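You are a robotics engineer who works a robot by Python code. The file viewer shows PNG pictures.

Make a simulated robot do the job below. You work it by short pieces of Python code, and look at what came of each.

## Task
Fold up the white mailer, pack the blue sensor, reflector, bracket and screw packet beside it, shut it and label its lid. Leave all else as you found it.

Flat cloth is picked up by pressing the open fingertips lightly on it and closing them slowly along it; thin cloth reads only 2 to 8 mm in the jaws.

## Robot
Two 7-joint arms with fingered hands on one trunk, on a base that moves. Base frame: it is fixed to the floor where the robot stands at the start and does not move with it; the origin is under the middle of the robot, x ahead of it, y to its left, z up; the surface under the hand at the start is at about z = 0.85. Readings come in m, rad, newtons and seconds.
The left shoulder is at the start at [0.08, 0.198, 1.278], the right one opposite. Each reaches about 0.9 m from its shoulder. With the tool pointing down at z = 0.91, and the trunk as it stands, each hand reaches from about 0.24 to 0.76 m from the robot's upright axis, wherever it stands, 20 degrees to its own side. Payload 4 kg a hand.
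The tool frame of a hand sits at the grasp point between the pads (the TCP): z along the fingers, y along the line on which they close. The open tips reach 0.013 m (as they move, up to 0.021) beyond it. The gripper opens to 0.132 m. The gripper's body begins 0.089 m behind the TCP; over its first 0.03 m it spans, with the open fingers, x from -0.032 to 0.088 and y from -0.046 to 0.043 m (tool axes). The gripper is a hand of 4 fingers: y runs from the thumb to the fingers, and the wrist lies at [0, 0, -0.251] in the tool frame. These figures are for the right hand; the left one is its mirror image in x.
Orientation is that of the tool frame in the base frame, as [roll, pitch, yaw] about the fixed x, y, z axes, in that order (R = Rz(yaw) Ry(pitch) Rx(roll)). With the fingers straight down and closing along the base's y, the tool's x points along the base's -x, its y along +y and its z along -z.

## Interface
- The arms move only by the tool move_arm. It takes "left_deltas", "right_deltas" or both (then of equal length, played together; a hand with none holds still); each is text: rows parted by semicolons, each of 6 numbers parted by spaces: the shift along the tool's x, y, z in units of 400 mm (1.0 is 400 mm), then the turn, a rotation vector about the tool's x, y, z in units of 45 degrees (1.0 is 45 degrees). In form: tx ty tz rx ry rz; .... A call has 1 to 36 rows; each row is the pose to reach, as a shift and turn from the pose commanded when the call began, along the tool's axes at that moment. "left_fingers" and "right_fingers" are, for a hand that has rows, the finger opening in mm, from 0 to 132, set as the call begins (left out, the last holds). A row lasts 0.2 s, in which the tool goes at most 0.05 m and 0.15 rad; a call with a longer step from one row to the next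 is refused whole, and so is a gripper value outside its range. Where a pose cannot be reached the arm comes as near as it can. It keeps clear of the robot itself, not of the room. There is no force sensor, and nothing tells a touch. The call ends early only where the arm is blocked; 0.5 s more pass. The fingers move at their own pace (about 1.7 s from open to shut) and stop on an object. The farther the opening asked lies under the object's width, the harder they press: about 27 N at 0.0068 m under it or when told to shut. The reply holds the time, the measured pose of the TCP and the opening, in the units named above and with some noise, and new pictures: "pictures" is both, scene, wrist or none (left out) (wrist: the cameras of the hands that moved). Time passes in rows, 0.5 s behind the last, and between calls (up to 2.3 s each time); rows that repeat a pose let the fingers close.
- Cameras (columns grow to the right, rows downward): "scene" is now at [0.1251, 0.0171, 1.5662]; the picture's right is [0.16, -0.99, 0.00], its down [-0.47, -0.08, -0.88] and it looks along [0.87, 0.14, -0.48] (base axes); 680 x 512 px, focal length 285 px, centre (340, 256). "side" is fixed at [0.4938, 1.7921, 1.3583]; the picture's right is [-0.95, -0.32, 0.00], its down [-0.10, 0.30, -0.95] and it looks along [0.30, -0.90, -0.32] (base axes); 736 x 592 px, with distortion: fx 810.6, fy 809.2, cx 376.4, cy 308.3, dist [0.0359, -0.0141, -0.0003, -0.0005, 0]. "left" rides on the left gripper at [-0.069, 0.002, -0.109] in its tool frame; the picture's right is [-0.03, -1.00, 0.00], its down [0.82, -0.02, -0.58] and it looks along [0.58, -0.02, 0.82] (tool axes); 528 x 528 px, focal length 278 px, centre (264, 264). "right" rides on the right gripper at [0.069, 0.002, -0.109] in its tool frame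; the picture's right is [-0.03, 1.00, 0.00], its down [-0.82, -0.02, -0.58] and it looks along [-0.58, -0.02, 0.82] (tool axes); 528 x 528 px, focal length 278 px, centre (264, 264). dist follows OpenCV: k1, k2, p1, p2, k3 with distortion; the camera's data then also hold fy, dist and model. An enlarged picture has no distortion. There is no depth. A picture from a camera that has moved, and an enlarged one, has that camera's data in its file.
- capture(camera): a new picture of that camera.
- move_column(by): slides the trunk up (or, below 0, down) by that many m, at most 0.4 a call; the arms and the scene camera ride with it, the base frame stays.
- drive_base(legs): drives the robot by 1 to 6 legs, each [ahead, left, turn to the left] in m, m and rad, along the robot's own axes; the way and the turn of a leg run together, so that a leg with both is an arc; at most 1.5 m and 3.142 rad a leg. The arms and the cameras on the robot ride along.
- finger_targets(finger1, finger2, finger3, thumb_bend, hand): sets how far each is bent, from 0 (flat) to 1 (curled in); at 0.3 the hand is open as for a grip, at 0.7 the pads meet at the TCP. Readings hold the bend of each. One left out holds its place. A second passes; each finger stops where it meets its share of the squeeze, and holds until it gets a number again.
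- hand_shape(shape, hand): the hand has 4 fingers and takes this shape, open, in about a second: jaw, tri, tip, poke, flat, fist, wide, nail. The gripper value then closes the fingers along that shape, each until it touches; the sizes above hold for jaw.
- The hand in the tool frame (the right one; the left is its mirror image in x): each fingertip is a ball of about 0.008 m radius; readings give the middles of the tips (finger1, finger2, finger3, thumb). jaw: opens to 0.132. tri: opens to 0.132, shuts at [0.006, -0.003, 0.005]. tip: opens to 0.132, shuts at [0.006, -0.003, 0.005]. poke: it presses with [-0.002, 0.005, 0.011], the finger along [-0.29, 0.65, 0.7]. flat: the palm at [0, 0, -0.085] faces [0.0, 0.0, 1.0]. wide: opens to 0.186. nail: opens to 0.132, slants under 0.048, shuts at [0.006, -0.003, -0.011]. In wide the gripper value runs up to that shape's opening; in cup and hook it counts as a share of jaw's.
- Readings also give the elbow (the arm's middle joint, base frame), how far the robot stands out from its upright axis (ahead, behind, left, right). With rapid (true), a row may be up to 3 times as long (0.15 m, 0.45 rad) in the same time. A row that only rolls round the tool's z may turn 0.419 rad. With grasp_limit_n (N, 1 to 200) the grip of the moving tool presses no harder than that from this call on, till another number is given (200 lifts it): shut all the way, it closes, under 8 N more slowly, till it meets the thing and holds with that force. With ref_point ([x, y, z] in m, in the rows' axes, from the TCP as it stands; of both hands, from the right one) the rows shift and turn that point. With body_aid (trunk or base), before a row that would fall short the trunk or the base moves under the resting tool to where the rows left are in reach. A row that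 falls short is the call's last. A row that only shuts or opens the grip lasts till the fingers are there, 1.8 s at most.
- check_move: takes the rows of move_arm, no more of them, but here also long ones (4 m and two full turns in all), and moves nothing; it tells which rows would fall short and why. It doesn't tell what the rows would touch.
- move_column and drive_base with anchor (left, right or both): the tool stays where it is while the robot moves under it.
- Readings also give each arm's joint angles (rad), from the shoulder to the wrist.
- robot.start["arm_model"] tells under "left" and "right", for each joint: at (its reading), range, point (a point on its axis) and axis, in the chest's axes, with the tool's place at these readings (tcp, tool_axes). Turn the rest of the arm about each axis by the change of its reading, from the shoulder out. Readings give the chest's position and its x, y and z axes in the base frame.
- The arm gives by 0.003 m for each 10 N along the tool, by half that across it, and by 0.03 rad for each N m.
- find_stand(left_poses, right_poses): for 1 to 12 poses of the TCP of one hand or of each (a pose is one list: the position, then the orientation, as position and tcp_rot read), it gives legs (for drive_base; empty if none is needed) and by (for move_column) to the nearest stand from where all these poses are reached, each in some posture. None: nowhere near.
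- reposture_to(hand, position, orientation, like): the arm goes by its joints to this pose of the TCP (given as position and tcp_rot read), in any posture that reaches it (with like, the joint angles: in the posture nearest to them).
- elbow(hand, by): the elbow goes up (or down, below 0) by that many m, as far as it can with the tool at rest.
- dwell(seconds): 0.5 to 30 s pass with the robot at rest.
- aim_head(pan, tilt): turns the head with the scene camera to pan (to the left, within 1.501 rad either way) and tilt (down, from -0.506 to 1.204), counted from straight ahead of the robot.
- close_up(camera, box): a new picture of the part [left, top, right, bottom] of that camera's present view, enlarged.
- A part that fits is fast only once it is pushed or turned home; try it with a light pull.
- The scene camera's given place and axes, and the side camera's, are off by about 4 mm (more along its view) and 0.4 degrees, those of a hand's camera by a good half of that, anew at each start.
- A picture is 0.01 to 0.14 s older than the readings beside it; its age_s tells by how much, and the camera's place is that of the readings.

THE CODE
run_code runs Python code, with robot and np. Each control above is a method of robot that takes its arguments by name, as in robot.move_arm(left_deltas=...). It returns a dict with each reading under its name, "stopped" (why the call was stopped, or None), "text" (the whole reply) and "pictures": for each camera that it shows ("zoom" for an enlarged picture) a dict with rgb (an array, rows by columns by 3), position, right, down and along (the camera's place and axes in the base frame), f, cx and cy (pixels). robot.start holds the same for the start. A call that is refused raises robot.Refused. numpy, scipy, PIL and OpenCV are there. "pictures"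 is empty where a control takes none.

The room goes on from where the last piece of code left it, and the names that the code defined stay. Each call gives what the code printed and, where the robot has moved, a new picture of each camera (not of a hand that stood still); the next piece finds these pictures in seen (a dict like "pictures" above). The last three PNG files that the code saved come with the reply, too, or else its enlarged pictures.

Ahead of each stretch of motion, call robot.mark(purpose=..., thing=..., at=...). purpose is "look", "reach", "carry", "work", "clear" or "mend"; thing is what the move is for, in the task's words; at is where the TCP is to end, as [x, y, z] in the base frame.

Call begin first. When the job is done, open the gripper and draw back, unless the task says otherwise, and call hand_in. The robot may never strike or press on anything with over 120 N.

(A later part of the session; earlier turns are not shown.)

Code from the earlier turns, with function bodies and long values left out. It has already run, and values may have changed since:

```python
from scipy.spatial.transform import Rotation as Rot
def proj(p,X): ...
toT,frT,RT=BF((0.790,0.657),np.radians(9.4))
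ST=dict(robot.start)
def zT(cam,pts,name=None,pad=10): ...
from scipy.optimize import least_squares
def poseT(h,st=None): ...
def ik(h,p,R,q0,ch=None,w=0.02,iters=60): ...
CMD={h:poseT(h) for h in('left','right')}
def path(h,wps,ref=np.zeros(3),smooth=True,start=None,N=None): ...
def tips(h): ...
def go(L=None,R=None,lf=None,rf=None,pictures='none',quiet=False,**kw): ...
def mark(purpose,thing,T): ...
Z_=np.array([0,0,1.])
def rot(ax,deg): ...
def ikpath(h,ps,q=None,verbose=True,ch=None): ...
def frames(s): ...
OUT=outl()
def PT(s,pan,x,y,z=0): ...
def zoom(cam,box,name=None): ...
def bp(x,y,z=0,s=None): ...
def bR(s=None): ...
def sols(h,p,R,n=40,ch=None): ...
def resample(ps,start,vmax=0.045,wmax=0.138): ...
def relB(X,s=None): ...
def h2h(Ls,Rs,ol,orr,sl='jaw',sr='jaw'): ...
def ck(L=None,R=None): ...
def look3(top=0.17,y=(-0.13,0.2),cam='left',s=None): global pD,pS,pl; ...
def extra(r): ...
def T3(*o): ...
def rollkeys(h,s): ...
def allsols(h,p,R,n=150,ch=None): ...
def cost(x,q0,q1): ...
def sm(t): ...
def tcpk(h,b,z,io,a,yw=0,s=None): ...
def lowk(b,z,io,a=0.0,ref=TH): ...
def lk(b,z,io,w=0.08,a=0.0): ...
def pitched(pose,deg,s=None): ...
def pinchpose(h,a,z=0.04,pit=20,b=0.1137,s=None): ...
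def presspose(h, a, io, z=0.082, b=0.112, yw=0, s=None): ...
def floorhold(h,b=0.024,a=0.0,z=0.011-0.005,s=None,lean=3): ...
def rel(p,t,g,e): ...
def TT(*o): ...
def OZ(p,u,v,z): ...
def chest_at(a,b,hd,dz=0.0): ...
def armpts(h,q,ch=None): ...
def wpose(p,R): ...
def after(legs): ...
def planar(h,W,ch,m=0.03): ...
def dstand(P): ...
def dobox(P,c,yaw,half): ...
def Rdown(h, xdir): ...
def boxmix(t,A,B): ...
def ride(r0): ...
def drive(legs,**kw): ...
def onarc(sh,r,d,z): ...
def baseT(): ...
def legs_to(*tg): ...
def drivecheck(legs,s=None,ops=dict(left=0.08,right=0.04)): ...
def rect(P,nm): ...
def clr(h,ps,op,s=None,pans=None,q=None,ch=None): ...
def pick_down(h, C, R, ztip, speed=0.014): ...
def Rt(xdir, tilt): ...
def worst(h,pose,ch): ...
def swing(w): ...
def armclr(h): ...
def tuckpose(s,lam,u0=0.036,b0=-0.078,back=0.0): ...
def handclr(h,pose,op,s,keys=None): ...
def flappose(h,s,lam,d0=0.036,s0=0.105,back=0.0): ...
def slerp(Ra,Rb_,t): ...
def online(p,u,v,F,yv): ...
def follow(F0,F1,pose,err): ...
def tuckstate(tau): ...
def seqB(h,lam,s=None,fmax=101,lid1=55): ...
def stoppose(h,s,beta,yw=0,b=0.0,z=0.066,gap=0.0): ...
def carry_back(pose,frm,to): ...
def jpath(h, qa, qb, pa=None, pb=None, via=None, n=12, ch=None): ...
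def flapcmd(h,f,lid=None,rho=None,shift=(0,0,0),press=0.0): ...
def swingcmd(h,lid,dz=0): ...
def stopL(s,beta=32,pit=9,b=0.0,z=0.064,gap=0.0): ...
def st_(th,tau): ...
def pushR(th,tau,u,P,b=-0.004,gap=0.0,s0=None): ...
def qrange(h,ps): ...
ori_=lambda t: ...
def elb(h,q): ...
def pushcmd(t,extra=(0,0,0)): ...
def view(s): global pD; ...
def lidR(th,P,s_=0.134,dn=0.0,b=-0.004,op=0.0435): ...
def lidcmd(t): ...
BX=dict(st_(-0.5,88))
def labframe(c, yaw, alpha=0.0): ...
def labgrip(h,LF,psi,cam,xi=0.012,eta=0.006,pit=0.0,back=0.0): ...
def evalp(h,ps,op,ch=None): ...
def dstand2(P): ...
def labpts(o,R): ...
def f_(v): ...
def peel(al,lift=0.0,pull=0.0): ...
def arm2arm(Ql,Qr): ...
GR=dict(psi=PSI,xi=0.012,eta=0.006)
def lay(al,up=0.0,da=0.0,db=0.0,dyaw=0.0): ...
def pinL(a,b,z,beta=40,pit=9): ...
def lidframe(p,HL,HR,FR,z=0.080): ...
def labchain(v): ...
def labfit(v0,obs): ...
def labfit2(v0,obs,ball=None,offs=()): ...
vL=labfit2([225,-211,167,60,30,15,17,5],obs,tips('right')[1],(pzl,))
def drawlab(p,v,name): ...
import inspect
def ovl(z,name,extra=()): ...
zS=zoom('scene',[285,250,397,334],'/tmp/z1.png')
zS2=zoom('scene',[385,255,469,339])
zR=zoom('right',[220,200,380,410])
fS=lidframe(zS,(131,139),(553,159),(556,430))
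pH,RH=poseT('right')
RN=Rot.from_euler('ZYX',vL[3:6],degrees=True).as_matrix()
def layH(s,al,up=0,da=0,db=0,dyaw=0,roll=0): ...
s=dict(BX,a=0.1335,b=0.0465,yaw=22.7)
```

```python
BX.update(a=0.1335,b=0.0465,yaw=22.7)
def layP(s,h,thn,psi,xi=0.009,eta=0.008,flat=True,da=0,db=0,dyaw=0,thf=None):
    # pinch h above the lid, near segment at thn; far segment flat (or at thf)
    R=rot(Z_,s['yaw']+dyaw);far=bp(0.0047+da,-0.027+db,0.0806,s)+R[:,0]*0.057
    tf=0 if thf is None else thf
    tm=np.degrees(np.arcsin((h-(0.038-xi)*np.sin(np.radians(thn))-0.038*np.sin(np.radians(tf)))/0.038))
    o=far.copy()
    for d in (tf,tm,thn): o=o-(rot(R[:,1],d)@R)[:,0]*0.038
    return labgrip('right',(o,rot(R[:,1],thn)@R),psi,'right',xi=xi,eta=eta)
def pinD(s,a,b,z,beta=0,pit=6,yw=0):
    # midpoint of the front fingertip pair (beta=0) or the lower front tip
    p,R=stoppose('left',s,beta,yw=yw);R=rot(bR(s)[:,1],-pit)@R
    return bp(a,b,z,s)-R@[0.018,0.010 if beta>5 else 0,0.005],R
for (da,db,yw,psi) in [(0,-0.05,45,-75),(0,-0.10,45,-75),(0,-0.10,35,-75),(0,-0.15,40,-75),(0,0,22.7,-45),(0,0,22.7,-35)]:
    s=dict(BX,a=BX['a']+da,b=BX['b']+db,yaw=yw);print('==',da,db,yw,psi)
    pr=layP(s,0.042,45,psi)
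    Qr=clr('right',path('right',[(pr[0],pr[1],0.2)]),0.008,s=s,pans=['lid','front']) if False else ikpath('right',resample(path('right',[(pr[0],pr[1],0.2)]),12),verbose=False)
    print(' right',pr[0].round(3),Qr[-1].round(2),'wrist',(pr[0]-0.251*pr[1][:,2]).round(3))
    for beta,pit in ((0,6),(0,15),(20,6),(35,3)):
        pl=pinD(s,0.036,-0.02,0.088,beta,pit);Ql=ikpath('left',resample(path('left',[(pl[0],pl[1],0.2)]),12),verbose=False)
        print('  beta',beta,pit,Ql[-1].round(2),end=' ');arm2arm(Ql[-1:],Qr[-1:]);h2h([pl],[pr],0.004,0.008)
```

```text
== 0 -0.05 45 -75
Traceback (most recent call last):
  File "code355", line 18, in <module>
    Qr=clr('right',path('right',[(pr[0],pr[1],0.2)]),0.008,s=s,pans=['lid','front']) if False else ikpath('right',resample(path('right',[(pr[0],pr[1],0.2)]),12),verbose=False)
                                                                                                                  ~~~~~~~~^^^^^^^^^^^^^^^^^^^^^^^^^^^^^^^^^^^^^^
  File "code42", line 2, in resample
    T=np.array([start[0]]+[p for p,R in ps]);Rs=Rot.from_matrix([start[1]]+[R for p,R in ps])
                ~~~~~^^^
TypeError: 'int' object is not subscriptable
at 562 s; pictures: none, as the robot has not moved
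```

```python
for (da,db,yw,psi) in [(0,-0.05,45,-75),(0,-0.10,45,-75),(0,-0.10,35,-75),(0,-0.15,40,-75),(0,0,22.7,-45),(0,0,22.7,-35)]:
    s=dict(BX,a=BX['a']+da,b=BX['b']+db,yaw=yw);print('==',da,db,yw,psi)
    pr=layP(s,0.042,45,psi)
    Qr=ikpath('right',path('right',[(pr[0],pr[1],0.2)],N=12),verbose=False)
    print(' right',pr[0].round(3),Qr[-1].round(2),'wrist',(pr[0]-0.251*pr[1][:,2]).round(3))
    for beta,pit in ((0,6),(0,15),(20,6),(35,3)):
        pl=pinD(s,0.036,-0.02,0.088,beta,pit);Ql=ikpath('left',path('left',[(pl[0],pl[1],0.2)],N=12),verbose=False)
        print('  beta',beta,pit,Ql[-1].round(2),end=' ');arm2arm(Ql[-1:],Qr[-1:]);h2h([pl],[pr],0.004,0.008)
```

```text
== 0 -0.05 45 -75
 right [ 0.118 -0.046  0.136] [-0.9   0.15  0.59  0.56 -0.44 -2.33 -1.15  0.  ] wrist [-0.086  0.093  0.182]
  beta 0 6 [-0.44  0.31  0.94  0.32  0.49 -1.81  2.96  0.  ] arm to arm 56 @ 0
hand to hand 11 @ 0
  beta 0 15 [-0.5   0.15  1.08  0.35  0.32 -1.7   2.98  0.  ] arm to arm 40 @ 0
hand to hand 0 @ 0
  beta 20 6 [-0.33  0.01  1.07  0.56  0.68 -1.6   2.72  0.  ] arm to arm 23 @ 0
hand to hand 7 @ 0
  beta 35 3 [-0.2  -0.1   1.06  0.64  0.93 -1.48  2.49  0.  ] arm to arm 10 @ 0
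hand to hand 4 @ 0
== 0 -0.1 45 -75
 right [ 0.118 -0.096  0.136] [-0.87 -0.09  0.72  0.74 -0.48 -2.3  -1.24  0.  ] wrist [-0.086  0.043  0.182]
  beta 0 6 [-0.53  0.36  1.05  0.05  0.43 -1.67  2.97  0.01] arm to arm 88 @ 0
hand to hand 11 @ 0
  beta 0 15 [-0.57  0.19  1.22  0.05  0.27 -1.55  2.98  0.01] arm to arm 72 @ 0
hand to hand 0 @ 0
  beta 20 6 [-0.43  0.    1.08  0.56  0.64 -1.57  2.81  0.  ] arm to arm 30 @ 0
hand to hand 7 @ 0
  beta 35 3 [-0.31 -0.13  1.08  0.67  0.87 -1.42  2.58  0.  ] arm to arm 12 @ 0
hand to hand 4 @ 0
== 0 -0.1 35 -75
 right [ 0.11  -0.093  0.136] [-0.85  0.11  0.62  0.58 -0.23 -2.55 -0.95  0.  ] wrist [-0.066  0.08   0.182]
  beta 0 6 [-0.54  0.35  0.9   0.32  0.49 -1.8   2.89  0.  ] arm to arm 52 @ 0
hand to hand 11 @ 0
  beta 0 15 [-0.6   0.17  0.98  0.46  0.34 -1.73  2.92  0.  ] arm to arm 25 @ 0
hand to hand 0 @ 0
  beta 20 6 [-0.42  0.06  1.03  0.54  0.71 -1.61  2.65  0.  ] arm to arm 22 @ 0
hand to hand 7 @ 0
  beta 35 3 [-0.3  -0.02  1.02  0.6   0.97 -1.51  2.43  0.  ] arm to arm 12 @ 0
hand to hand 4 @ 0
== 0 -0.15 40 -75
 right [ 0.114 -0.145  0.136] [-0.82 -0.22  0.77  0.83 -0.43 -2.37 -1.19  0.  ] wrist [-0.077  0.012  0.182]
  beta 0 6 [-0.62  0.42  0.98  0.05  0.43 -1.66  2.98  0.01] arm to arm 90 @ 0
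hand to hand 11 @ 0
  beta 0 15 [-0.67  0.25  1.16  0.05  0.27 -1.55  2.98  0.01] arm to arm 74 @ 0
hand to hand 0 @ 0
  beta 20 6 [-0.53  0.05  1.05  0.53  0.63 -1.56  2.82  0.  ] arm to arm 33 @ 0
hand to hand 7 @ 0
  beta 35 3 [-0.42 -0.09  1.06  0.64  0.86 -1.41  2.58  0.  ] arm to arm 13 @ 0
hand to hand 4 @ 0
== 0 0 22.7 -45
 right [0.108 0.005 0.134] [-0.9   0.15  0.74  0.6  -0.22 -2.23 -1.18  0.  ] wrist [-0.076  0.12   0.26 ]
  beta 0 6 [-0.37  0.31  0.88  0.41  0.53 -1.81  2.5   0.  ] arm to arm -9 @ 0
hand to hand 17 @ 0
  beta 0 15 [-0.4   0.1   0.98  0.59  0.43 -1.71  2.49  0.  ] arm to arm -34 @ 0
hand to hand 1 @ 0
  beta 20 6 [-0.22  0.19  0.93  0.49  0.86 -1.73  2.29  0.  ] arm to arm -33 @ 0
hand to hand 5 @ 0
  beta 35 3 [-0.1   0.25  0.84  0.44  1.14 -1.73  2.13  0.  ] arm to arm -54 @ 0
hand to hand 14 @ 0
== 0 0 22.7 -35
 right [0.11  0.003 0.133] [-0.88 -0.07  0.89  0.79 -0.26 -2.05 -1.37  0.  ] wrist [-0.08   0.08   0.278]
  beta 0 6 [-0.37  0.31  0.88  0.41  0.53 -1.81  2.5   0.  ] arm to arm -24 @ 0
hand to hand 18 @ 0
  beta 0 15 [-0.4   0.1   0.98  0.59  0.43 -1.71  2.49  0.  ] arm to arm -49 @ 0
hand to hand 0 @ 0
  beta 20 6 [-0.22  0.19  0.93  0.49  0.86 -1.73  2.29  0.  ] arm to arm -60 @ 0
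hand to hand 6 @ 0
  beta 35 3 [-0.1   0.25  0.84  0.44  1.14 -1.73  2.13  0.  ] arm to arm -61 @ 0
hand to hand 20 @ 0
at 562 s; pictures: none, as the robot has not moved
```

```python
print({k:np.round(v,4).tolist() for k,v in OUT.items() if k in('base','floor','bottom','oL','lid','front')}); print(list(OUT))
F=frames(BX)
for k in ('oL','front','back'):
    print(k,[relB(PT(F,k,*c) if False else (F[k][0]+F[k][1]@np.r_[c,0][:3])).round(4) for c in np.array(OUT[k])[:,:2]] if False else '')
def pushsim(r,d,c,n=200):
    x=np.array([0,0.]);th=0.;d=np.array(d)/n;mu=0
    for i in range(n):
        R=rot(Z_,np.degrees(th))[:2,:2];rw=R@r;pp=np.array([-rw[1],rw[0]])
        Fv=np.linalg.solve(np.eye(2)+np.outer(pp,pp)/c**2,d);x+=Fv;th+=pp@Fv/c**2
        fb=R.T@Fv;mu=max(mu,abs(fb[0]/fb[1]))
    return (bR()[:2,:2]@x).round(3),round(np.degrees(th),1),round(mu,2)
for d in [(0,-0.10),(-0.02,-0.10),(-0.03,-0.10),(-0.04,-0.09),(-0.05,-0.08)]:
    print(d,[pushsim(np.array([-0.062,0.121]),d,c) for c in (0.09,0.135)])
```

```text
{'base': [[-0.0766, -0.117], [0.0766, -0.117], [0.0766, 0.117], [-0.0766, 0.117]], 'front': [[0.0, -0.115], [0.0777, -0.115], [0.0777, 0.115], [0.0, 0.115]], 'lid': [[0.0, -0.1065], [0.1487, -0.1065], [0.1487, 0.1065], [0.0, 0.1065]], 'oL': [[0.0, -0.078], [0.079, -0.078], [0.079, 0.078], [0.0, 0.078]]}
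['base', 'front', 'back', 'lid', 'tuck', 'eFL', 'eBL', 'fL', 'oL', 'gL', 'iL', 'eFR', 'eBR', 'fR', 'oR', 'gR', 'iR']
oL 
front 
back 
(0, -0.1) [(array([ 0.059, -0.059]), np.float64(16.7), np.float64(0.33)), (array([ 0.054, -0.07 ]), np.float64(11.4), np.float64(0.23))]
(-0.02, -0.1) [(array([ 0.046, -0.054]), np.float64(22.4), np.float64(0.24)), (array([ 0.04 , -0.069]), np.float64(15.5), np.float64(0.12))]
(-0.03, -0.1) [(array([ 0.038, -0.052]), np.float64(25.1), np.float64(0.19)), (array([ 0.032, -0.069]), np.float64(17.4), np.float64(0.27))]
(-0.04, -0.09) [(array([ 0.026, -0.045]), np.float64(25.6), np.float64(0.46)), (array([ 0.02 , -0.062]), np.float64(18.0), np.float64(0.47))]
(-0.05, -0.08) [(array([ 0.013, -0.039]), np.float64(26.0), np.float64(1.07)), (array([ 0.007, -0.056]), np.float64(18.5), np.float64(0.81))]
at 562 s; pictures: none, as the robot has not moved
```

```python
print({k:BX[k] for k in('a','b','yaw')},[relB(PT(BX,'oL',x,y)).round(4) for x,y in((0,-0.078),(0.079,0.078))])
def pushL(a,b,z,beta=32,op=0.066):
    p,R=stoppose('left',BX,beta);return bp(a,b,z)-R@[-0.018,op/2+0.008,0.005],R
pl0=CMD['left'];pup=(pl0[0]+[0,0,0.032]+bR()@[-0.004,0.006,0],pl0[1])
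pA=pushL(-0.056,0.146,0.112);pB=pushL(-0.056,0.141,0.058);pC=pushL(-0.056-0.002,0.128,0.056);pD=pushL(-0.056-0.042,0.128-0.105,0.056)
L1=path('left',[(pup[0],pup[1],0.08)]);
L2=path('left',[(pA[0],pA[1],0.2),(pB[0],pB[1],0.12)],start=pup)
L3=path('left',[(pC[0],pC[1],0.05),(pD[0],pD[1],0.06)],start=pB)
Ql=clr('left',L1+L2,[0.004]*len(L1)+list(np.minimum(0.004+0.016*np.arange(1,len(L2)+1),0.066)),pans=['lid','oL','gL','front'])
Ql3=clr('left',L3,0.066,pans=['lid'],q=Ql[-1,:7])
pr0=CMD['right'];R1=path('right',[(pr0[0]+[0,0.005,0.03],pr0[1],0.05)])
Qr=clr('right',R1,0.004);arm2arm(np.vstack([Ql,Ql3]),Qr[-1:]);h2h(L3,R1[-1:],0.066,0.004)
print(np.vstack([Ql,Ql3])[::4].round(2),len(L1),len(L2),len(L3),len(R1))
```

```text
{'a': 0.1335, 'b': 0.0465, 'yaw': 22.7} [array([0.078 , 0.117 , 0.0015]), array([-0.078 ,  0.1198,  0.0805])]
left 7 rows, ik err 0.0001 q2 min -0.43 end [ 0.18 -0.38  1.3   0.65  1.25 -2.06  2.11] {'lid': '14@6', 'oL': '13@6', 'gL': '21@4', 'front': '16@6'}
left 3 rows, ik err 0.0 q2 min -0.61 end [-0.13 -0.61  1.37  0.83  1.14 -1.84  2.26] {'lid': '3@1'}
right 1 rows, ik err 0.0 q2 min -0.64 end [-0.46 -0.64  1.    1.27 -0.82 -1.54 -1.64] {}
arm to arm 117 @ 9
hand to hand 70 @ 2
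[[-0.11  0.46  0.75  0.31  1.17 -1.78  2.19  0.  ]
 [ 0.14 -0.31  1.4   0.58  1.33 -2.15  2.25  0.  ]
 [-0.02 -0.54  1.35  0.77  1.18 -1.92  2.21  0.  ]] 1 6 3 1
at 562 s; pictures: none, as the robot has not moved
```

```python
mark('mend','label',pr0[0]+[0,0.005,0.03])
L1=path('left',[(pup[0],pup[1],0.012)],N=6)
R1=[pr0]*2+path('right',[(pr0[0]+[0,0.005,0.03],pr0[1],0.008)],N=4)
r=go(L1,R1,rf=0,grasp_limit_n=4)
print(ST['right_opening'] if 'right_opening' in ST else [k for k in ST], tips('right').round(4))
z1=zoom('right',[220,200,380,410],'/tmp/z1.png')
z2=zT('left',[labchain(vL)[k]+[0,0.005,0.03] for k in('NL','NR','FL','FR')],'/tmp/z2.png',pad=20)
z3=zoom('scene',[285,235,465,370],'/tmp/z3.png')
```

```text
TEXT ["left joints allow a turn about the tool's z of: [5.411, -0.873]", "right joints allow a turn about the tool's z of: [4.712, -1.396]"]
left at [0.2105 0.0449 0.1255] err mm [-4.6695 -1.438   1.1969] rot err [-0.0031  0.0004 -0.0048] open 0.0049 
 q [-0.112, 0.414, 0.773, 0.356, 1.182, -1.815, 2.22] elbow [-0.1334  0.091   0.3794] 
 tips tool [[-0.0185, 0.0102, 0.0046], [0.0174, 0.01, 0.0056], [0.018, -0.0092, 0.0057], [-0.0186, -0.0102, 0.0057]] 
 tips T [[225.2, 57.3, 115.5], [192.3, 42.7, 115.5], [198.0, 28.0, 126.5], [232.1, 41.4, 126.4]]
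right at [ 0.211  -0.2099  0.2041] err mm [-2.3027 -0.7039  4.1   ] rot err [ 0.0003 -0.0014 -0.0057] open 0.0 
 q [-0.463, -0.667, 1.028, 1.285, -0.819, -1.552, -1.637] elbow [-0.2122 -0.3482  0.2847] 
 tips tool [[0.0177, 0.0056, 0.006], [-0.0172, 0.0084, 0.0049], [-0.0178, -0.0054, 0.0045], [0.0177, -0.0058, 0.0052]] 
 tips T [[209.3, -229.3, 203.7], [217.0, -198.3, 189.2], [221.9, -194.4, 201.6], [212.7, -226.3, 214.1]]
0.0 [[ 0.2093 -0.2293  0.2037]
 [ 0.217  -0.1983  0.1892]
 [ 0.2219 -0.1944  0.2016]
 [ 0.2127 -0.2263  0.2141]]
at 563 s; pictures: scene, right, left, side, z1.png, z2.png, z3.png
```

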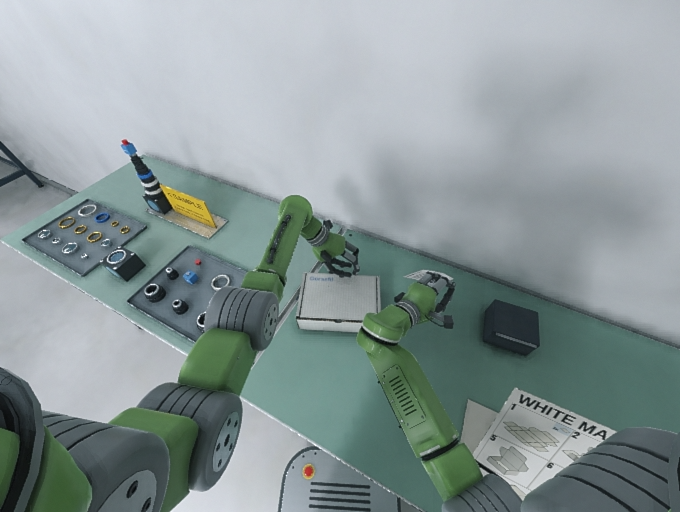

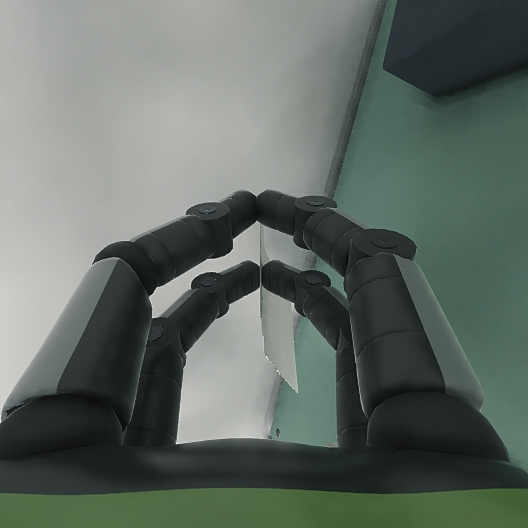

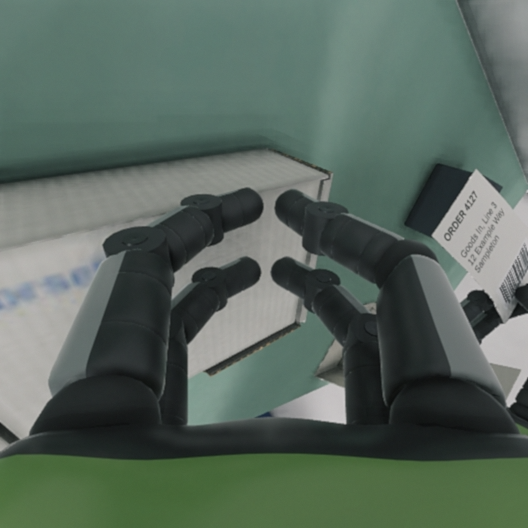

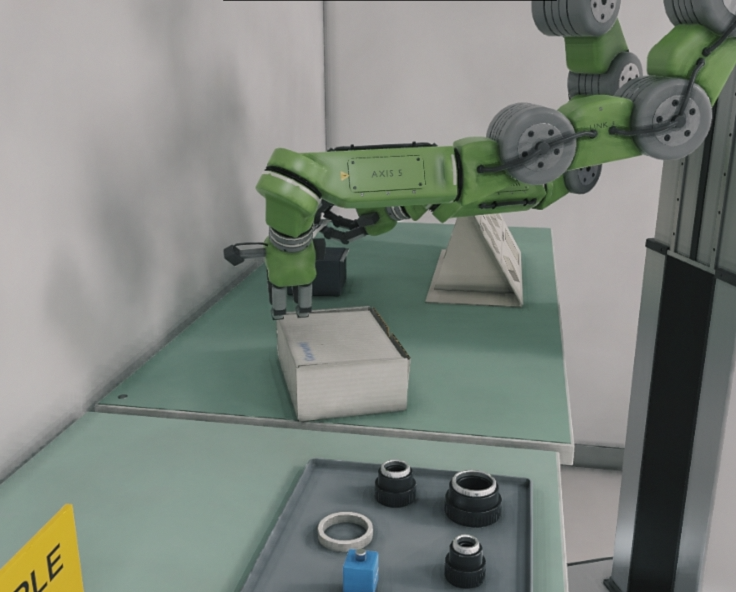

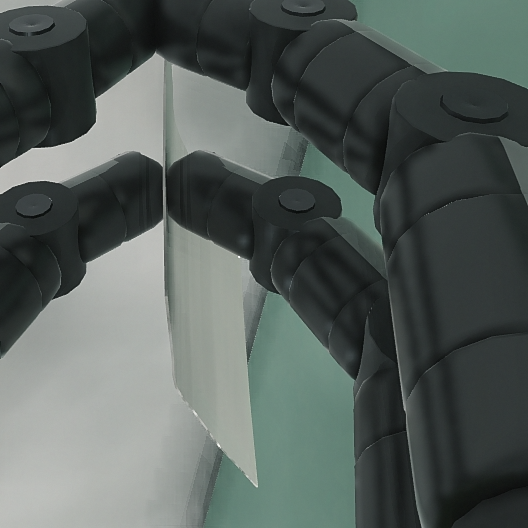

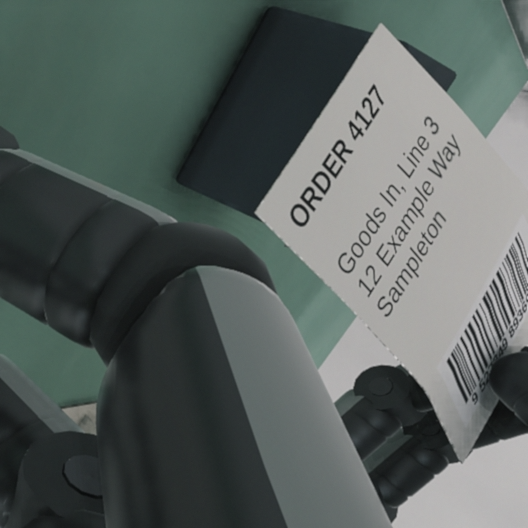

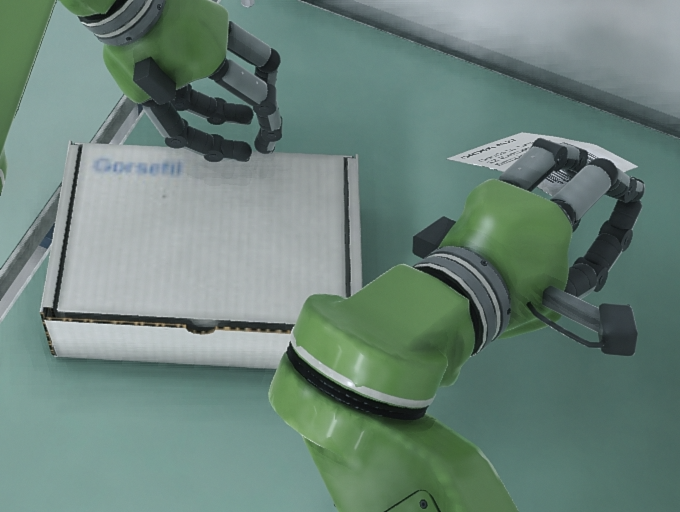

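```python
pH,RH=poseT('right');tp=tips('right');pin_pt=(tp[1]+tp[2])/2
def labv(psi,xi,eta,b1,b2,t1=0,t2=0,pose=None,pt=None):
    p,R=pose or (pH,RH);pt=pin_pt if pt is None else pt
    n=-R[:,1];x=rot(n,-psi)@R[:,2];Rn=np.stack([x,np.cross(n,x),n],1);Rn=Rn@rot(np.array([0,1.,0]),t1)@rot(np.array([1.,0,0]),t2)
    o=pt-Rn@[xi/1000,eta/1000,0];return np.r_[o*1000,Rot.from_matrix(Rn).as_euler('ZYX',degrees=True),b1,b2]
def fitgrip(obs,offs,x0=(-75,8,8,15,5,0,0)):
    def f(x):
        Pq=labchain(labv(*x[:7]));res=[]
        for p,k,u,w,wt in obs:
            d=np.zeros(3)
            for j,po in enumerate(offs):
                if p is po:d=np.array(x[7+3*j:10+3*j])/1000
            X=frT(Pq[k]+d);res.append((proj(p,X)-np.array([u,w]))/p['f']*np.linalg.norm(X-p['position'])*1000*wt)
        return np.r_[np.concatenate(res),0.2*(x[1]-8),0.2*(x[2]-8),0.1*(x[3]-15),0.3*(x[4]-5),0.2*x[5],0.2*x[6],0.25*np.array(x[7:])]
    s=least_squares(f,list(x0)+[0]*(3*len(offs)));print(s.x.round(1),np.linalg.norm(s.fun[:2*len(obs)].reshape(-1,2),axis=1).round(1));return s.x
obs=[(z2,'FL',255,213,1),(z2,'FR',381,23,1),(z2,'NL',461,462,1),(z1,'FL',258,487,1),(z1,'AL',175,385,0.5),(z3,'FL',447,159,1),(z3,'FR',524,132,0.7),(z3,'NR',639,167,1)]
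xg=fitgrip(obs,[z2,z3,z1]);vL=labv(*xg[:7]);print(vL.round(1))
drawlab(z1,vL,'/tmp/z1.png');drawlab(z2,vL,'/tmp/z2.png');drawlab(z3,vL,'/tmp/z3.png')
```

```text
[-75.7   8.6   9.2  14.9   5.1  -0.3  -0.    2.   -2.1  -0.8  -2.7   0.1  -1.9   1.1   1.3   2.8] [0.1 0.3 0.3 0.3 0.2 0.3 0.5 0.1]
[ 222.5 -208.5  197.3   57.5   23.6   10.6   14.9    5.1]
at 563 s; pictures: z1.png, z2.png, z3.png
```

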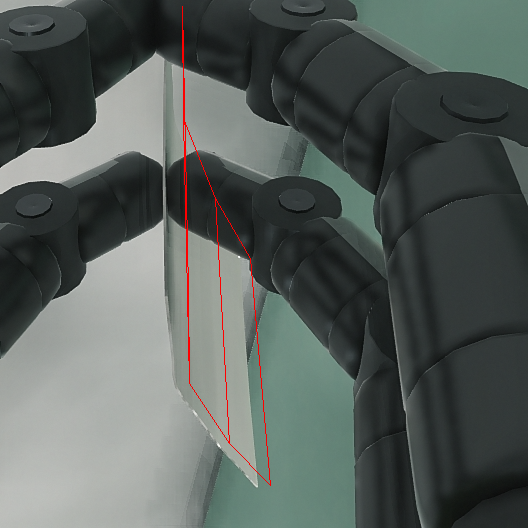

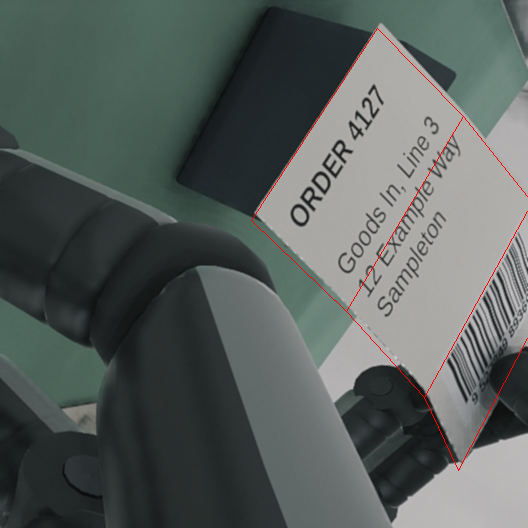

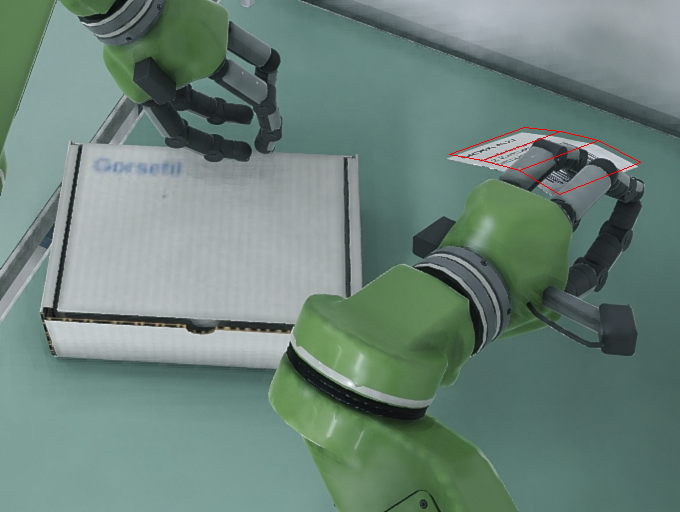

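```python
GR.update(psi=-75.7,xi=0.0086,eta=0.0092)
L2=path('left',[(pA[0]+[0,0,0.004],pA[1],0.04),(pB[0],pB[1],0.022)])
Ql=clr('left',L2,list(np.minimum(0.004+0.016*np.arange(1,len(L2)+1),0.066)),pans=['lid','oL','gL','front'])
mark('mend','white mailer',pB[0])
r=go(L2,None,lf=66,grasp_limit_n=30)
print([relB(t).round(4) for t in tips('left')])
z3=zoom('scene',[265,235,405,340],'/tmp/z3.png')
```

```text
left 8 rows, ik err 0.0 q2 min -0.42 end [ 0.18 -0.37  1.26  0.7   1.26 -2.08  2.13] {'lid': '14@7', 'oL': '13@7', 'gL': '16@6', 'front': '16@7'}
TEXT ["left joints allow a turn about the tool's z of: [5.585, -1.047]"]
left at [0.0208 0.1175 0.0866] err mm [-2.4475 -0.9028  2.6331] rot err [-0.0034 -0.0025 -0.0077] open 0.0651 
 q [0.182, -0.394, 1.264, 0.738, 1.272, -2.101, 2.142] elbow [-0.2896  0.0719  0.3235] 
 tips tool [[-0.0177, 0.0414, 0.0048], [0.0181, 0.04, 0.0056], [0.018, -0.0412, 0.0053], [-0.0177, -0.0408, 0.0049]] 
 tips T [[24.9, 154.2, 60.5], [-7.6, 139.2, 60.5], [18.4, 75.8, 104.1], [51.2, 89.8, 104.2]]
[array([-0.0586,  0.1413,  0.0605]), array([-0.0944,  0.14  ,  0.0605]), array([-0.0949,  0.0715,  0.1041]), array([-0.0592,  0.0717,  0.1042])]
at 566 s; pictures: scene, left, side, z3.png
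```

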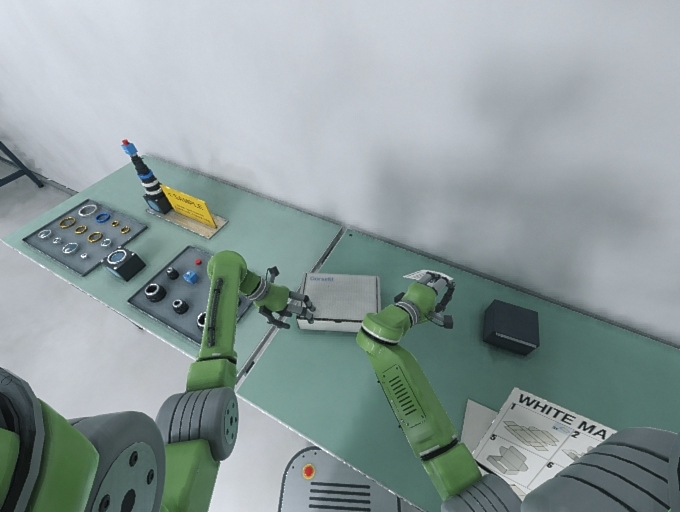

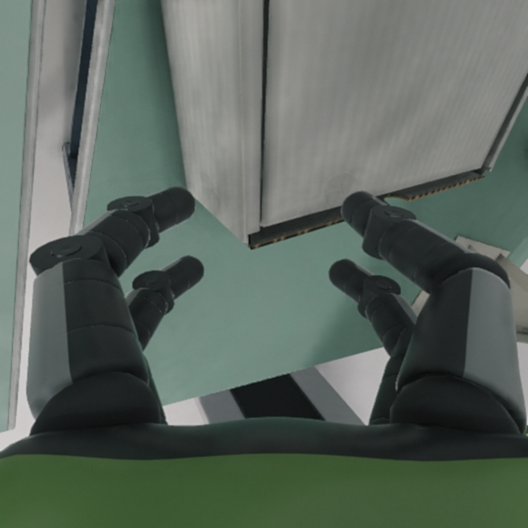

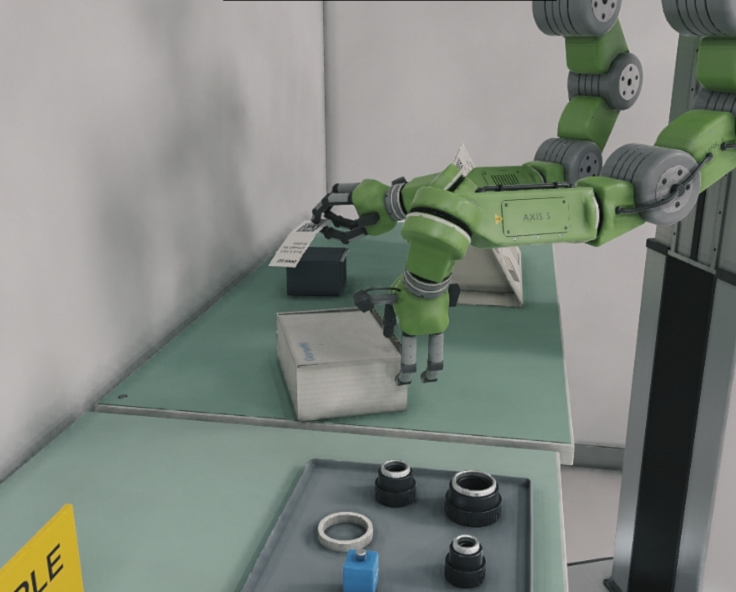

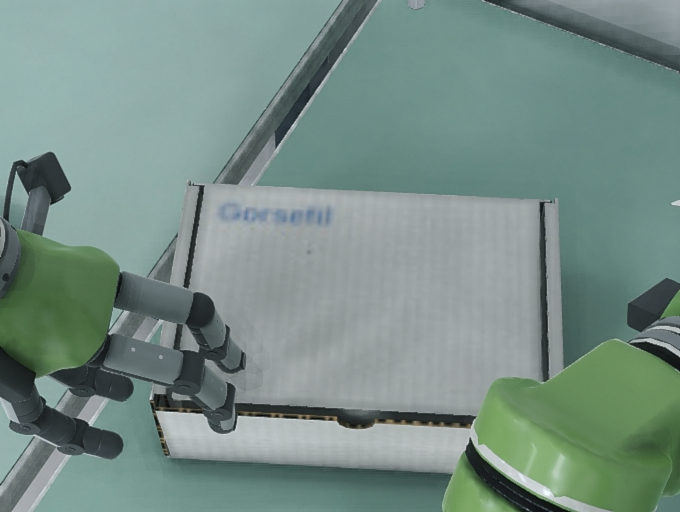

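```python
pC=pushL(-0.055,0.128,0.054);pD=pushL(-0.055-0.043,0.128-0.105,0.054)
L3=path('left',[(pC[0],pC[1],0.008),(pD[0],pD[1],0.014)])
mark('mend','white mailer',pD[0])
r=go(L3,None)
z3=zoom('scene',[280,235,420,340],'/tmp/z3.png')
z2=zT('side',[np.array([0.0,0.05,0.0]),np.array([0.3,0.0,0.09]),np.array([0.15,0.13,0.0]),np.array([0.2,-0.17,0.09])],'/tmp/z2.png',pad=15)
```

```text
TEXT ["left joints allow a turn about the tool's z of: [5.585, -0.873]"]
left at [ 0.0253 -0.0087  0.082 ] err mm [-4.6783 -1.9737  2.0331] rot err [ 0.0029 -0.002  -0.0027] open 0.0657 
 q [-0.138, -0.618, 1.325, 0.902, 1.14, -1.855, 2.285] elbow [-0.3235  0.0348  0.32  ] 
 tips tool [[-0.0177, 0.0414, 0.0048], [0.0181, 0.04, 0.0056], [0.018, -0.0412, 0.0053], [-0.0177, -0.0408, 0.0049]] 
 tips T [[29.2, 28.3, 56.1], [-3.2, 13.1, 56.1], [23.1, -50.5, 99.2], [55.9, -36.3, 99.4]]
at 568 s; pictures: scene, left, side, z3.png, z2.png
```

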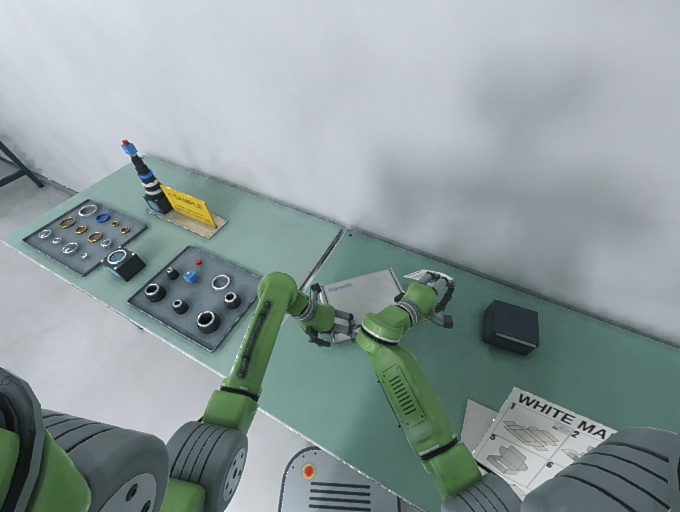

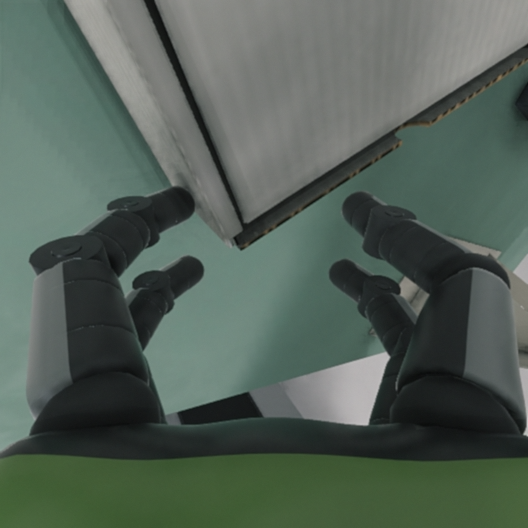

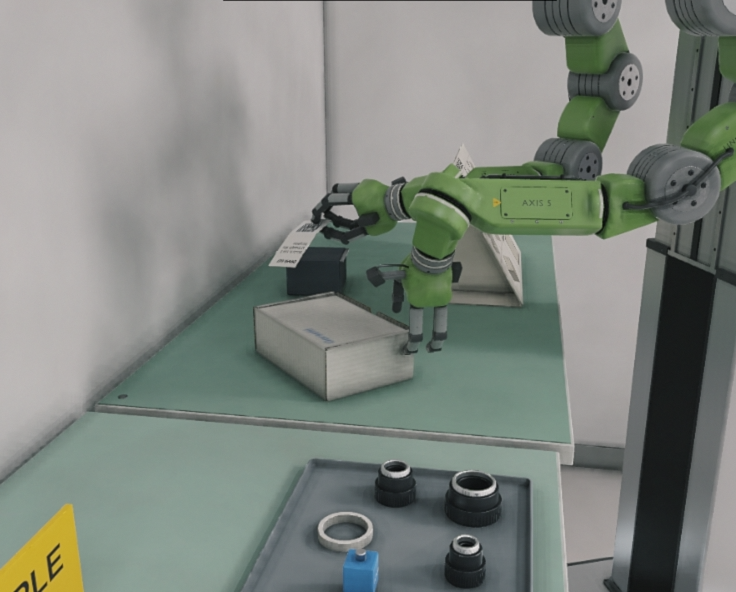

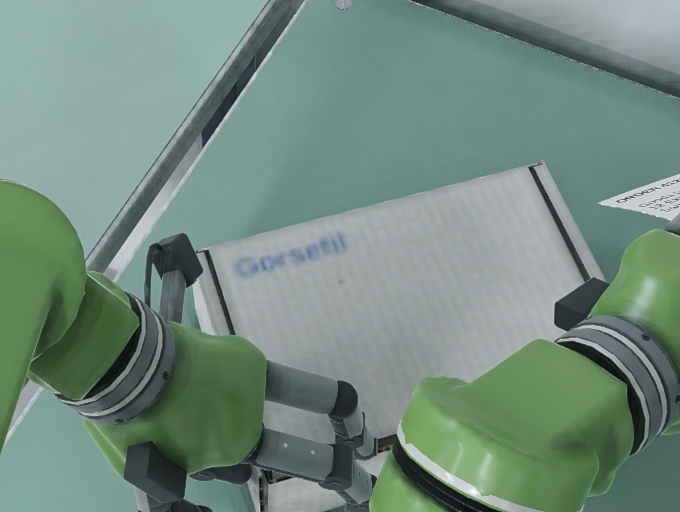

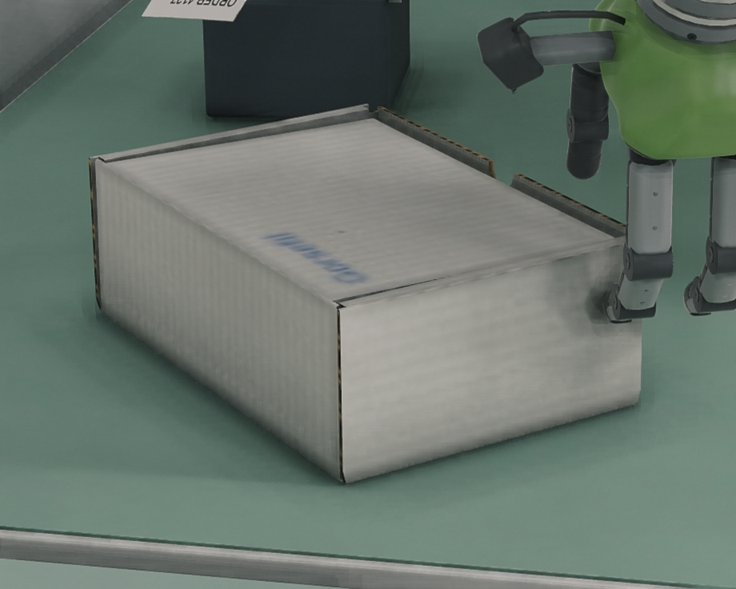

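```python
pLc=seen['left']
zl=zoom('left',[190,130,330,270],'/tmp/z1.png')
for nm,p,pts in(('scene',z3,dict(HL=(209,249),HR=(528,166))),('side',z2,dict(HL=(345,299),HR=(108,161),FR=(373,119))),('left',pLc,dict(FL=(244,223),Lm=(158,0),Fm=(528,48)))):
    X={k:OZ(p,*v,0.080) for k,v in pts.items()};print(nm,{k:v.round(4) for k,v in X.items()})
    if 'HL' in X:
        ey=X['HL']-X['HR'];print(' w',np.linalg.norm(ey).round(4),'yaw',np.degrees(np.arctan2(ey[1],ey[0]))-90,'mid',(X['HL']+X['HR'])/2)
    else:
        ex=X['Lm']-X['FL'];print(' yaw',np.degrees(np.arctan2(ex[1],ex[0])))
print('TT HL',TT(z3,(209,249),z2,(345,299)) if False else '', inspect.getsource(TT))
```

```text
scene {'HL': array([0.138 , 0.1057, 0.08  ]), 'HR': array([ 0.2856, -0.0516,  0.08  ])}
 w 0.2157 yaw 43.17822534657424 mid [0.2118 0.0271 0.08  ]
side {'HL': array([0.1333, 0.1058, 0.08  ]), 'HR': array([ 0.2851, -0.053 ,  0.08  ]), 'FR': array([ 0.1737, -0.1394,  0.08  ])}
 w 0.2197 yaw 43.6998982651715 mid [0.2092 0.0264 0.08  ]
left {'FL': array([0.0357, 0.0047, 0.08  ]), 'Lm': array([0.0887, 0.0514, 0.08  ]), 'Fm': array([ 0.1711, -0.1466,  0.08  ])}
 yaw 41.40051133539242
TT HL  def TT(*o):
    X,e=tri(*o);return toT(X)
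at 568 s; pictures: z1.png
```

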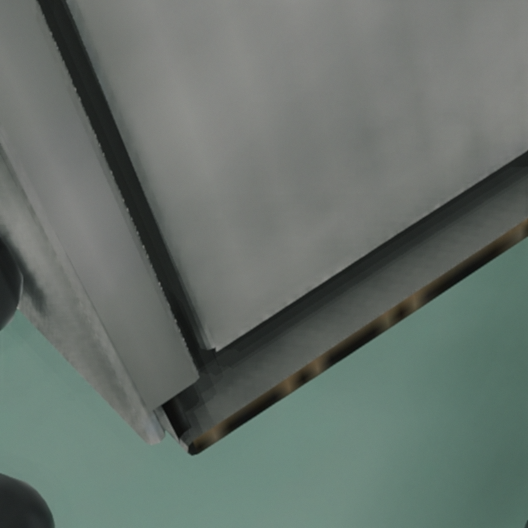

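```python
BX.update(a=0.159,b=-0.0255,yaw=43.0)
from scipy.optimize import fsolve,brentq
def freeshape(h,thn,k=3.7):
    l=38-GR['xi']*1000;c=lambda d:np.cos(np.radians(d));sn=lambda d:np.sin(np.radians(d))
    def shape(Rr):
        def f(x):
            tm,tf=x;return [k*(tm-thn)-(57*c(tm)+19*c(tf)-Rr*38*(c(tm)+c(tf))),k*(tf-tm)-(19*c(tf)-Rr*38*c(tf))]
        return fsolve(f,[thn,thn])
    H=lambda Rr:(lambda t:l*sn(thn)+38*(sn(t[0])+sn(t[1])))(shape(Rr))
    if H(0)<h*1000:return shape(0),H(0)/1000
    return shape(brentq(lambda r_:H(r_)-h*1000,0,6)),h
def layF(h,thn,up=0,**kw):
    (tm,tf),hh=freeshape(h,thn);p,R=layP(BX,hh,thn,GR['psi'],GR['xi'],GR['eta'],thf=tf,**kw);return p+[0,0,h-hh+up],R
def layZ(h,thn,**kw):return layP(BX,h,thn,GR['psi'],GR['xi'],GR['eta'],**kw)
for h,t in((0.09,30),(0.07,34),(0.056,38),(0.046,38)):print(h,t,np.round(freeshape(h,t)[0],1),freeshape(h,t)[1],relB(layF(h,t)[0]).round(4))
for h,t in((0.046,38),(0.046,32),(0.05,32),(0.042,38)):
    pr=layZ(h,t);print('--',h,t,relB(pr[0]).round(4),'wrist',(pr[0]-0.251*pr[1][:,2]).round(3))
    Qr=ikpath('right',path('right',[(pr[0],pr[1],0.04)],N=12),verbose=False)
    clr('right',[pr],0.012,pans=['lid','front','oL','gL'],q=Qr[-1,:7])
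    for beta,pit,yw in ((0,4,-10),(8,4,-10),(15,4,-10),(15,4,0),(22,4,-5)):
        pl=pinD(BX,0.038,-0.018,0.088,beta,pit,yw);Ql=ikpath('left',path('left',[(pl[0],pl[1],0.04)],N=12),verbose=False)
        print('  beta',beta,pit,yw,Ql[-1].round(3),end=' ');arm2arm(Ql[-1:],Qr[-1:]);h2h([pl],[pr],0.004,0.012)
```

```text
0.09 30 [44.4 47.9] 0.06949618757656724 [-0.0325 -0.0174  0.1799]
0.07 34 [44.1 45.5] 0.07 [-0.0321 -0.0174  0.161 ]
0.056 38 [33.4 26.6] 0.056 [-0.0419 -0.0174  0.1481]
0.046 38 [26.9 16.4] 0.046 [-0.0465 -0.0174  0.1381]
-- 0.046 38 [-0.04   -0.0174  0.1381] wrist [-0.06   0.079  0.176]
right 1 rows, ik err 0.0001 q2 min 0.14 end [-0.84  0.14  0.57  0.58 -0.52 -2.27 -1.08] {'lid': '5@0', 'front': '13@0', 'oL': '33@0', 'gL': '30@0'}
  beta 0 4 -10 [-0.466  0.562  0.686  0.259  0.495 -1.758  2.757  0.   ] arm to arm 79 @ 0
hand to hand 21 @ 0
  beta 8 4 -10 [-0.429  0.449  0.779  0.319  0.588 -1.703  2.679  0.   ] arm to arm 68 @ 0
hand to hand 19 @ 0
  beta 15 4 -10 [-0.38   0.341  0.852  0.379  0.682 -1.66   2.598  0.   ] arm to arm 56 @ 0
hand to hand 16 @ 0
  beta 15 4 0 [-0.386  0.279  0.909  0.396  0.639 -1.625  2.765  0.   ] arm to arm 50 @ 0
hand to hand 10 @ 0
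  beta 22 4 -5 [-0.335  0.212  0.93   0.449  0.753 -1.585  2.589  0.   ] arm to arm 41 @ 0
hand to hand 8 @ 0
-- 0.046 32 [-0.0398 -0.0174  0.1365] wrist [-0.063  0.077  0.169]
right 1 rows, ik err 0.0001 q2 min 0.15 end [-0.84  0.15  0.55  0.59 -0.55 -2.26 -0.97] {'lid': '1@0', 'front': '14@0', 'oL': '29@0', 'gL': '26@0'}
  beta 0 4 -10 [-0.466  0.562  0.686  0.259  0.495 -1.758  2.757  0.   ] arm to arm 85 @ 0
hand to hand 23 @ 0
  beta 8 4 -10 [-0.429  0.449  0.779  0.319  0.588 -1.703  2.679  0.   ] arm to arm 74 @ 0
hand to hand 21 @ 0
  beta 15 4 -10 [-0.38   0.341  0.852  0.379  0.682 -1.66   2.598  0.   ] arm to arm 62 @ 0
hand to hand 17 @ 0
  beta 15 4 0 [-0.386  0.279  0.909  0.396  0.639 -1.625  2.765  0.   ] arm to arm 56 @ 0
hand to hand 13 @ 0
  beta 22 4 -5 [-0.335  0.212  0.93   0.449  0.753 -1.585  2.589  0.   ] arm to arm 47 @ 0
hand to hand 9 @ 0
-- 0.05 32 [-0.0332 -0.0174  0.1405] wrist [-0.058  0.081  0.173]
right 1 rows, ik err 0.0001 q2 min 0.17 end [-0.83  0.17  0.54  0.58 -0.55 -2.25 -0.99] {'lid': '5@0', 'front': '22@0', 'oL': '32@0', 'gL': '30@0'}
  beta 0 4 -10 [-0.466  0.562  0.686  0.259  0.495 -1.758  2.757  0.   ] arm to arm 80 @ 0
hand to hand 16 @ 0
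  beta 8 4 -10 [-0.429  0.449  0.779  0.319  0.588 -1.703  2.679  0.   ] arm to arm 69 @ 0
hand to hand 14 @ 0
  beta 15 4 -10 [-0.38   0.341  0.852  0.379  0.682 -1.66   2.598  0.   ] arm to arm 57 @ 0
hand to hand 11 @ 0
  beta 15 4 0 [-0.386  0.279  0.909  0.396  0.639 -1.625  2.765  0.   ] arm to arm 51 @ 0
hand to hand 6 @ 0
  beta 22 4 -5 [-0.335  0.212  0.93   0.449  0.753 -1.585  2.589  0.   ] arm to arm 42 @ 0
hand to hand 2 @ 0
-- 0.042 38 [-0.0437 -0.0174  0.1341] wrist [-0.063  0.077  0.172]
right 1 rows, ik err 0.0001 q2 min 0.14 end [-0.84  0.14  0.57  0.58 -0.51 -2.28 -1.07] {'lid': '1@0', 'front': '7@0', 'oL': '29@0', 'gL': '26@0'}
  beta 0 4 -10 [-0.466  0.562  0.686  0.259  0.495 -1.758  2.757  0.   ] arm to arm 83 @ 0
hand to hand 26 @ 0
  beta 8 4 -10 [-0.429  0.449  0.779  0.319  0.588 -1.703  2.679  0.   ] arm to arm 72 @ 0
hand to hand 24 @ 0
  beta 15 4 -10 [-0.38   0.341  0.852  0.379  0.682 -1.66   2.598  0.   ] arm to arm 60 @ 0
hand to hand 21 @ 0
  beta 15 4 0 [-0.386  0.279  0.909  0.396  0.639 -1.625  2.765  0.   ] arm to arm 54 @ 0
hand to hand 15 @ 0
  beta 22 4 -5 [-0.335  0.212  0.93   0.449  0.753 -1.585  2.589  0.   ] arm to arm 45 @ 0
hand to hand 13 @ 0
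at 568 s; pictures: none, as the robot has not moved
```

```python
def pinV(a,b,z,pit=5,yw=-20,beta=0):
    p,R=stoppose('left',BX,beta,yw=yw);R=rot(rot(Z_,BX['yaw']+yw)[:,1],-pit)@R
    return bp(a,b,z)-R@[0.018,0,0.005],R
pr=layZ(0.050,40);Qr=ikpath('right',path('right',[(pr[0],pr[1],0.04)],N=12),verbose=False);clr('right',[pr],0.012,pans=['lid','front'],q=Qr[-1,:7])
for pit,yw in((5,-20),(5,-28),(3,-20)):
    pl=pinV(0.038,-0.018,0.088,pit,yw);Ql=ikpath('left',path('left',[(pl[0],pl[1],0.04)],N=12),verbose=False)
    print(pit,yw,Ql[-1].round(3),[relB(pl[0]+pl[1]@[x,y,0.005]).round(4).tolist() for x in(0.018,-0.018) for y in(0.01,-0.01)]);arm2arm(Ql[-1:],Qr[-1:]);h2h([pl],[pr],0.004,0.012)
# ways in
pl0=CMD['left'];hov=pinV(0.052,-0.012,0.140,5,-24)
w1=(pl0[0]+bR()@[0.0,0.012,0.05],pl0[1],0.025)
Lp=path('left',[w1,(hov[0]+[-0.05,0.03,0.015],slerp(pl0[1],hov[1],0.7),0.035),(hov[0],hov[1],0.02)])
pre=layF(0.085,32);pr0=CMD['right']
Rp=path('right',[(pre[0]+[0.0,-0.05,0.02],slerp(pr0[1],pre[1],0.7),0.025),(pre[0],pre[1],0.014)])
print(len(Lp),len(Rp))
Rp2=[pr0]*5+Rp;Lp2=Lp+[Lp[-1]]*(len(Rp2)-len(Lp))
opl=list(np.maximum(0.066-0.016*np.arange(len(Lp2)),0.004))
Ql=clr('left',Lp2,opl,pans=['lid','oL','gL','front','back']);Qr=clr('right',Rp2,0.0,pans=['lid','front','oL','oR']);arm2arm(Ql,Qr);h2h(Lp2,Rp2,0.03,0.0)
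for i,(p,R) in enumerate(Rp2):
    if i>=4:
        Pq=labchain(labv(-75.7,8.6,9.2,15,5,pose=(p,R),pt=p+R@[-0.018,0.0015,0.005]));print(i,relB(Pq['FL']).round(3),relB(Pq['FR']).round(3),relB(Lp2[i][0]).round(3))
ck(Lp2,Rp2)
```

```text
right 1 rows, ik err 0.0001 q2 min 0.16 end [-0.83  0.16  0.58  0.57 -0.51 -2.27 -1.12] {'lid': '11@0', 'front': '19@0'}
5 -20 [-0.466  0.512  0.715  0.306  0.504 -1.752  2.578  0.   ] [[0.0414, -0.0086, 0.088], [0.0346, -0.0274, 0.088], [0.0751, -0.0209, 0.0911], [0.0683, -0.0397, 0.0911]]
arm to arm 65 @ 0
hand to hand 17 @ 0
5 -28 [-0.465  0.51   0.705  0.326  0.517 -1.756  2.438  0.   ] [[0.0427, -0.0092, 0.088], [0.0333, -0.0268, 0.088], [0.0744, -0.026, 0.0911], [0.065, -0.0437, 0.0911]]
arm to arm 64 @ 0
hand to hand 17 @ 0
3 -20 [-0.459  0.576  0.659  0.275  0.525 -1.763  2.574  0.   ] [[0.0414, -0.0086, 0.088], [0.0346, -0.0274, 0.088], [0.0752, -0.0209, 0.0899], [0.0684, -0.0397, 0.0899]]
arm to arm 73 @ 0
hand to hand 20 @ 0
10 9
left 14 rows, ik err 0.0001 q2 min -0.67 end [-0.44  0.52  0.8   0.33  0.59 -1.91  2.55] {'lid': '17@0', 'oL': '3@0', 'gL': '4@0', 'front': '22@0'}
right 14 rows, ik err 0.0001 q2 min -0.64 end [-0.83  0.1   0.65  0.65 -0.56 -2.28 -1.08] {}
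arm to arm 32 @ 8
hand to hand 28 @ 12
4 [ 0.005 -0.114  0.134] [ 0.019 -0.187  0.121] [0.    0.075 0.158]
5 [ 0.003 -0.093  0.132] [ 0.015 -0.167  0.12 ] [0.029 0.056 0.16 ]
6 [ 0.003 -0.072  0.128] [ 0.014 -0.146  0.119] [0.054 0.035 0.161]
7 [ 0.006 -0.052  0.125] [ 0.014 -0.127  0.117] [0.063 0.018 0.158]
8 [ 0.013 -0.033  0.121] [ 0.019 -0.108  0.115] [ 0.066 -0.001  0.153]
9 [ 0.026 -0.017  0.116] [ 0.03  -0.093  0.112] [ 0.068 -0.019  0.147]
10 [ 0.035 -0.009  0.112] [ 0.038 -0.085  0.109] [ 0.068 -0.019  0.147]
11 [ 0.043 -0.002  0.106] [ 0.045 -0.078  0.104] [ 0.068 -0.019  0.147]
12 [0.051 0.004 0.098] [ 0.052 -0.072  0.097] [ 0.068 -0.019  0.147]
13 [0.059 0.011 0.091] [ 0.059 -0.065  0.091] [ 0.068 -0.019  0.147]
14 rows: every row is in reach
at 568 s; pictures: scene, side
```

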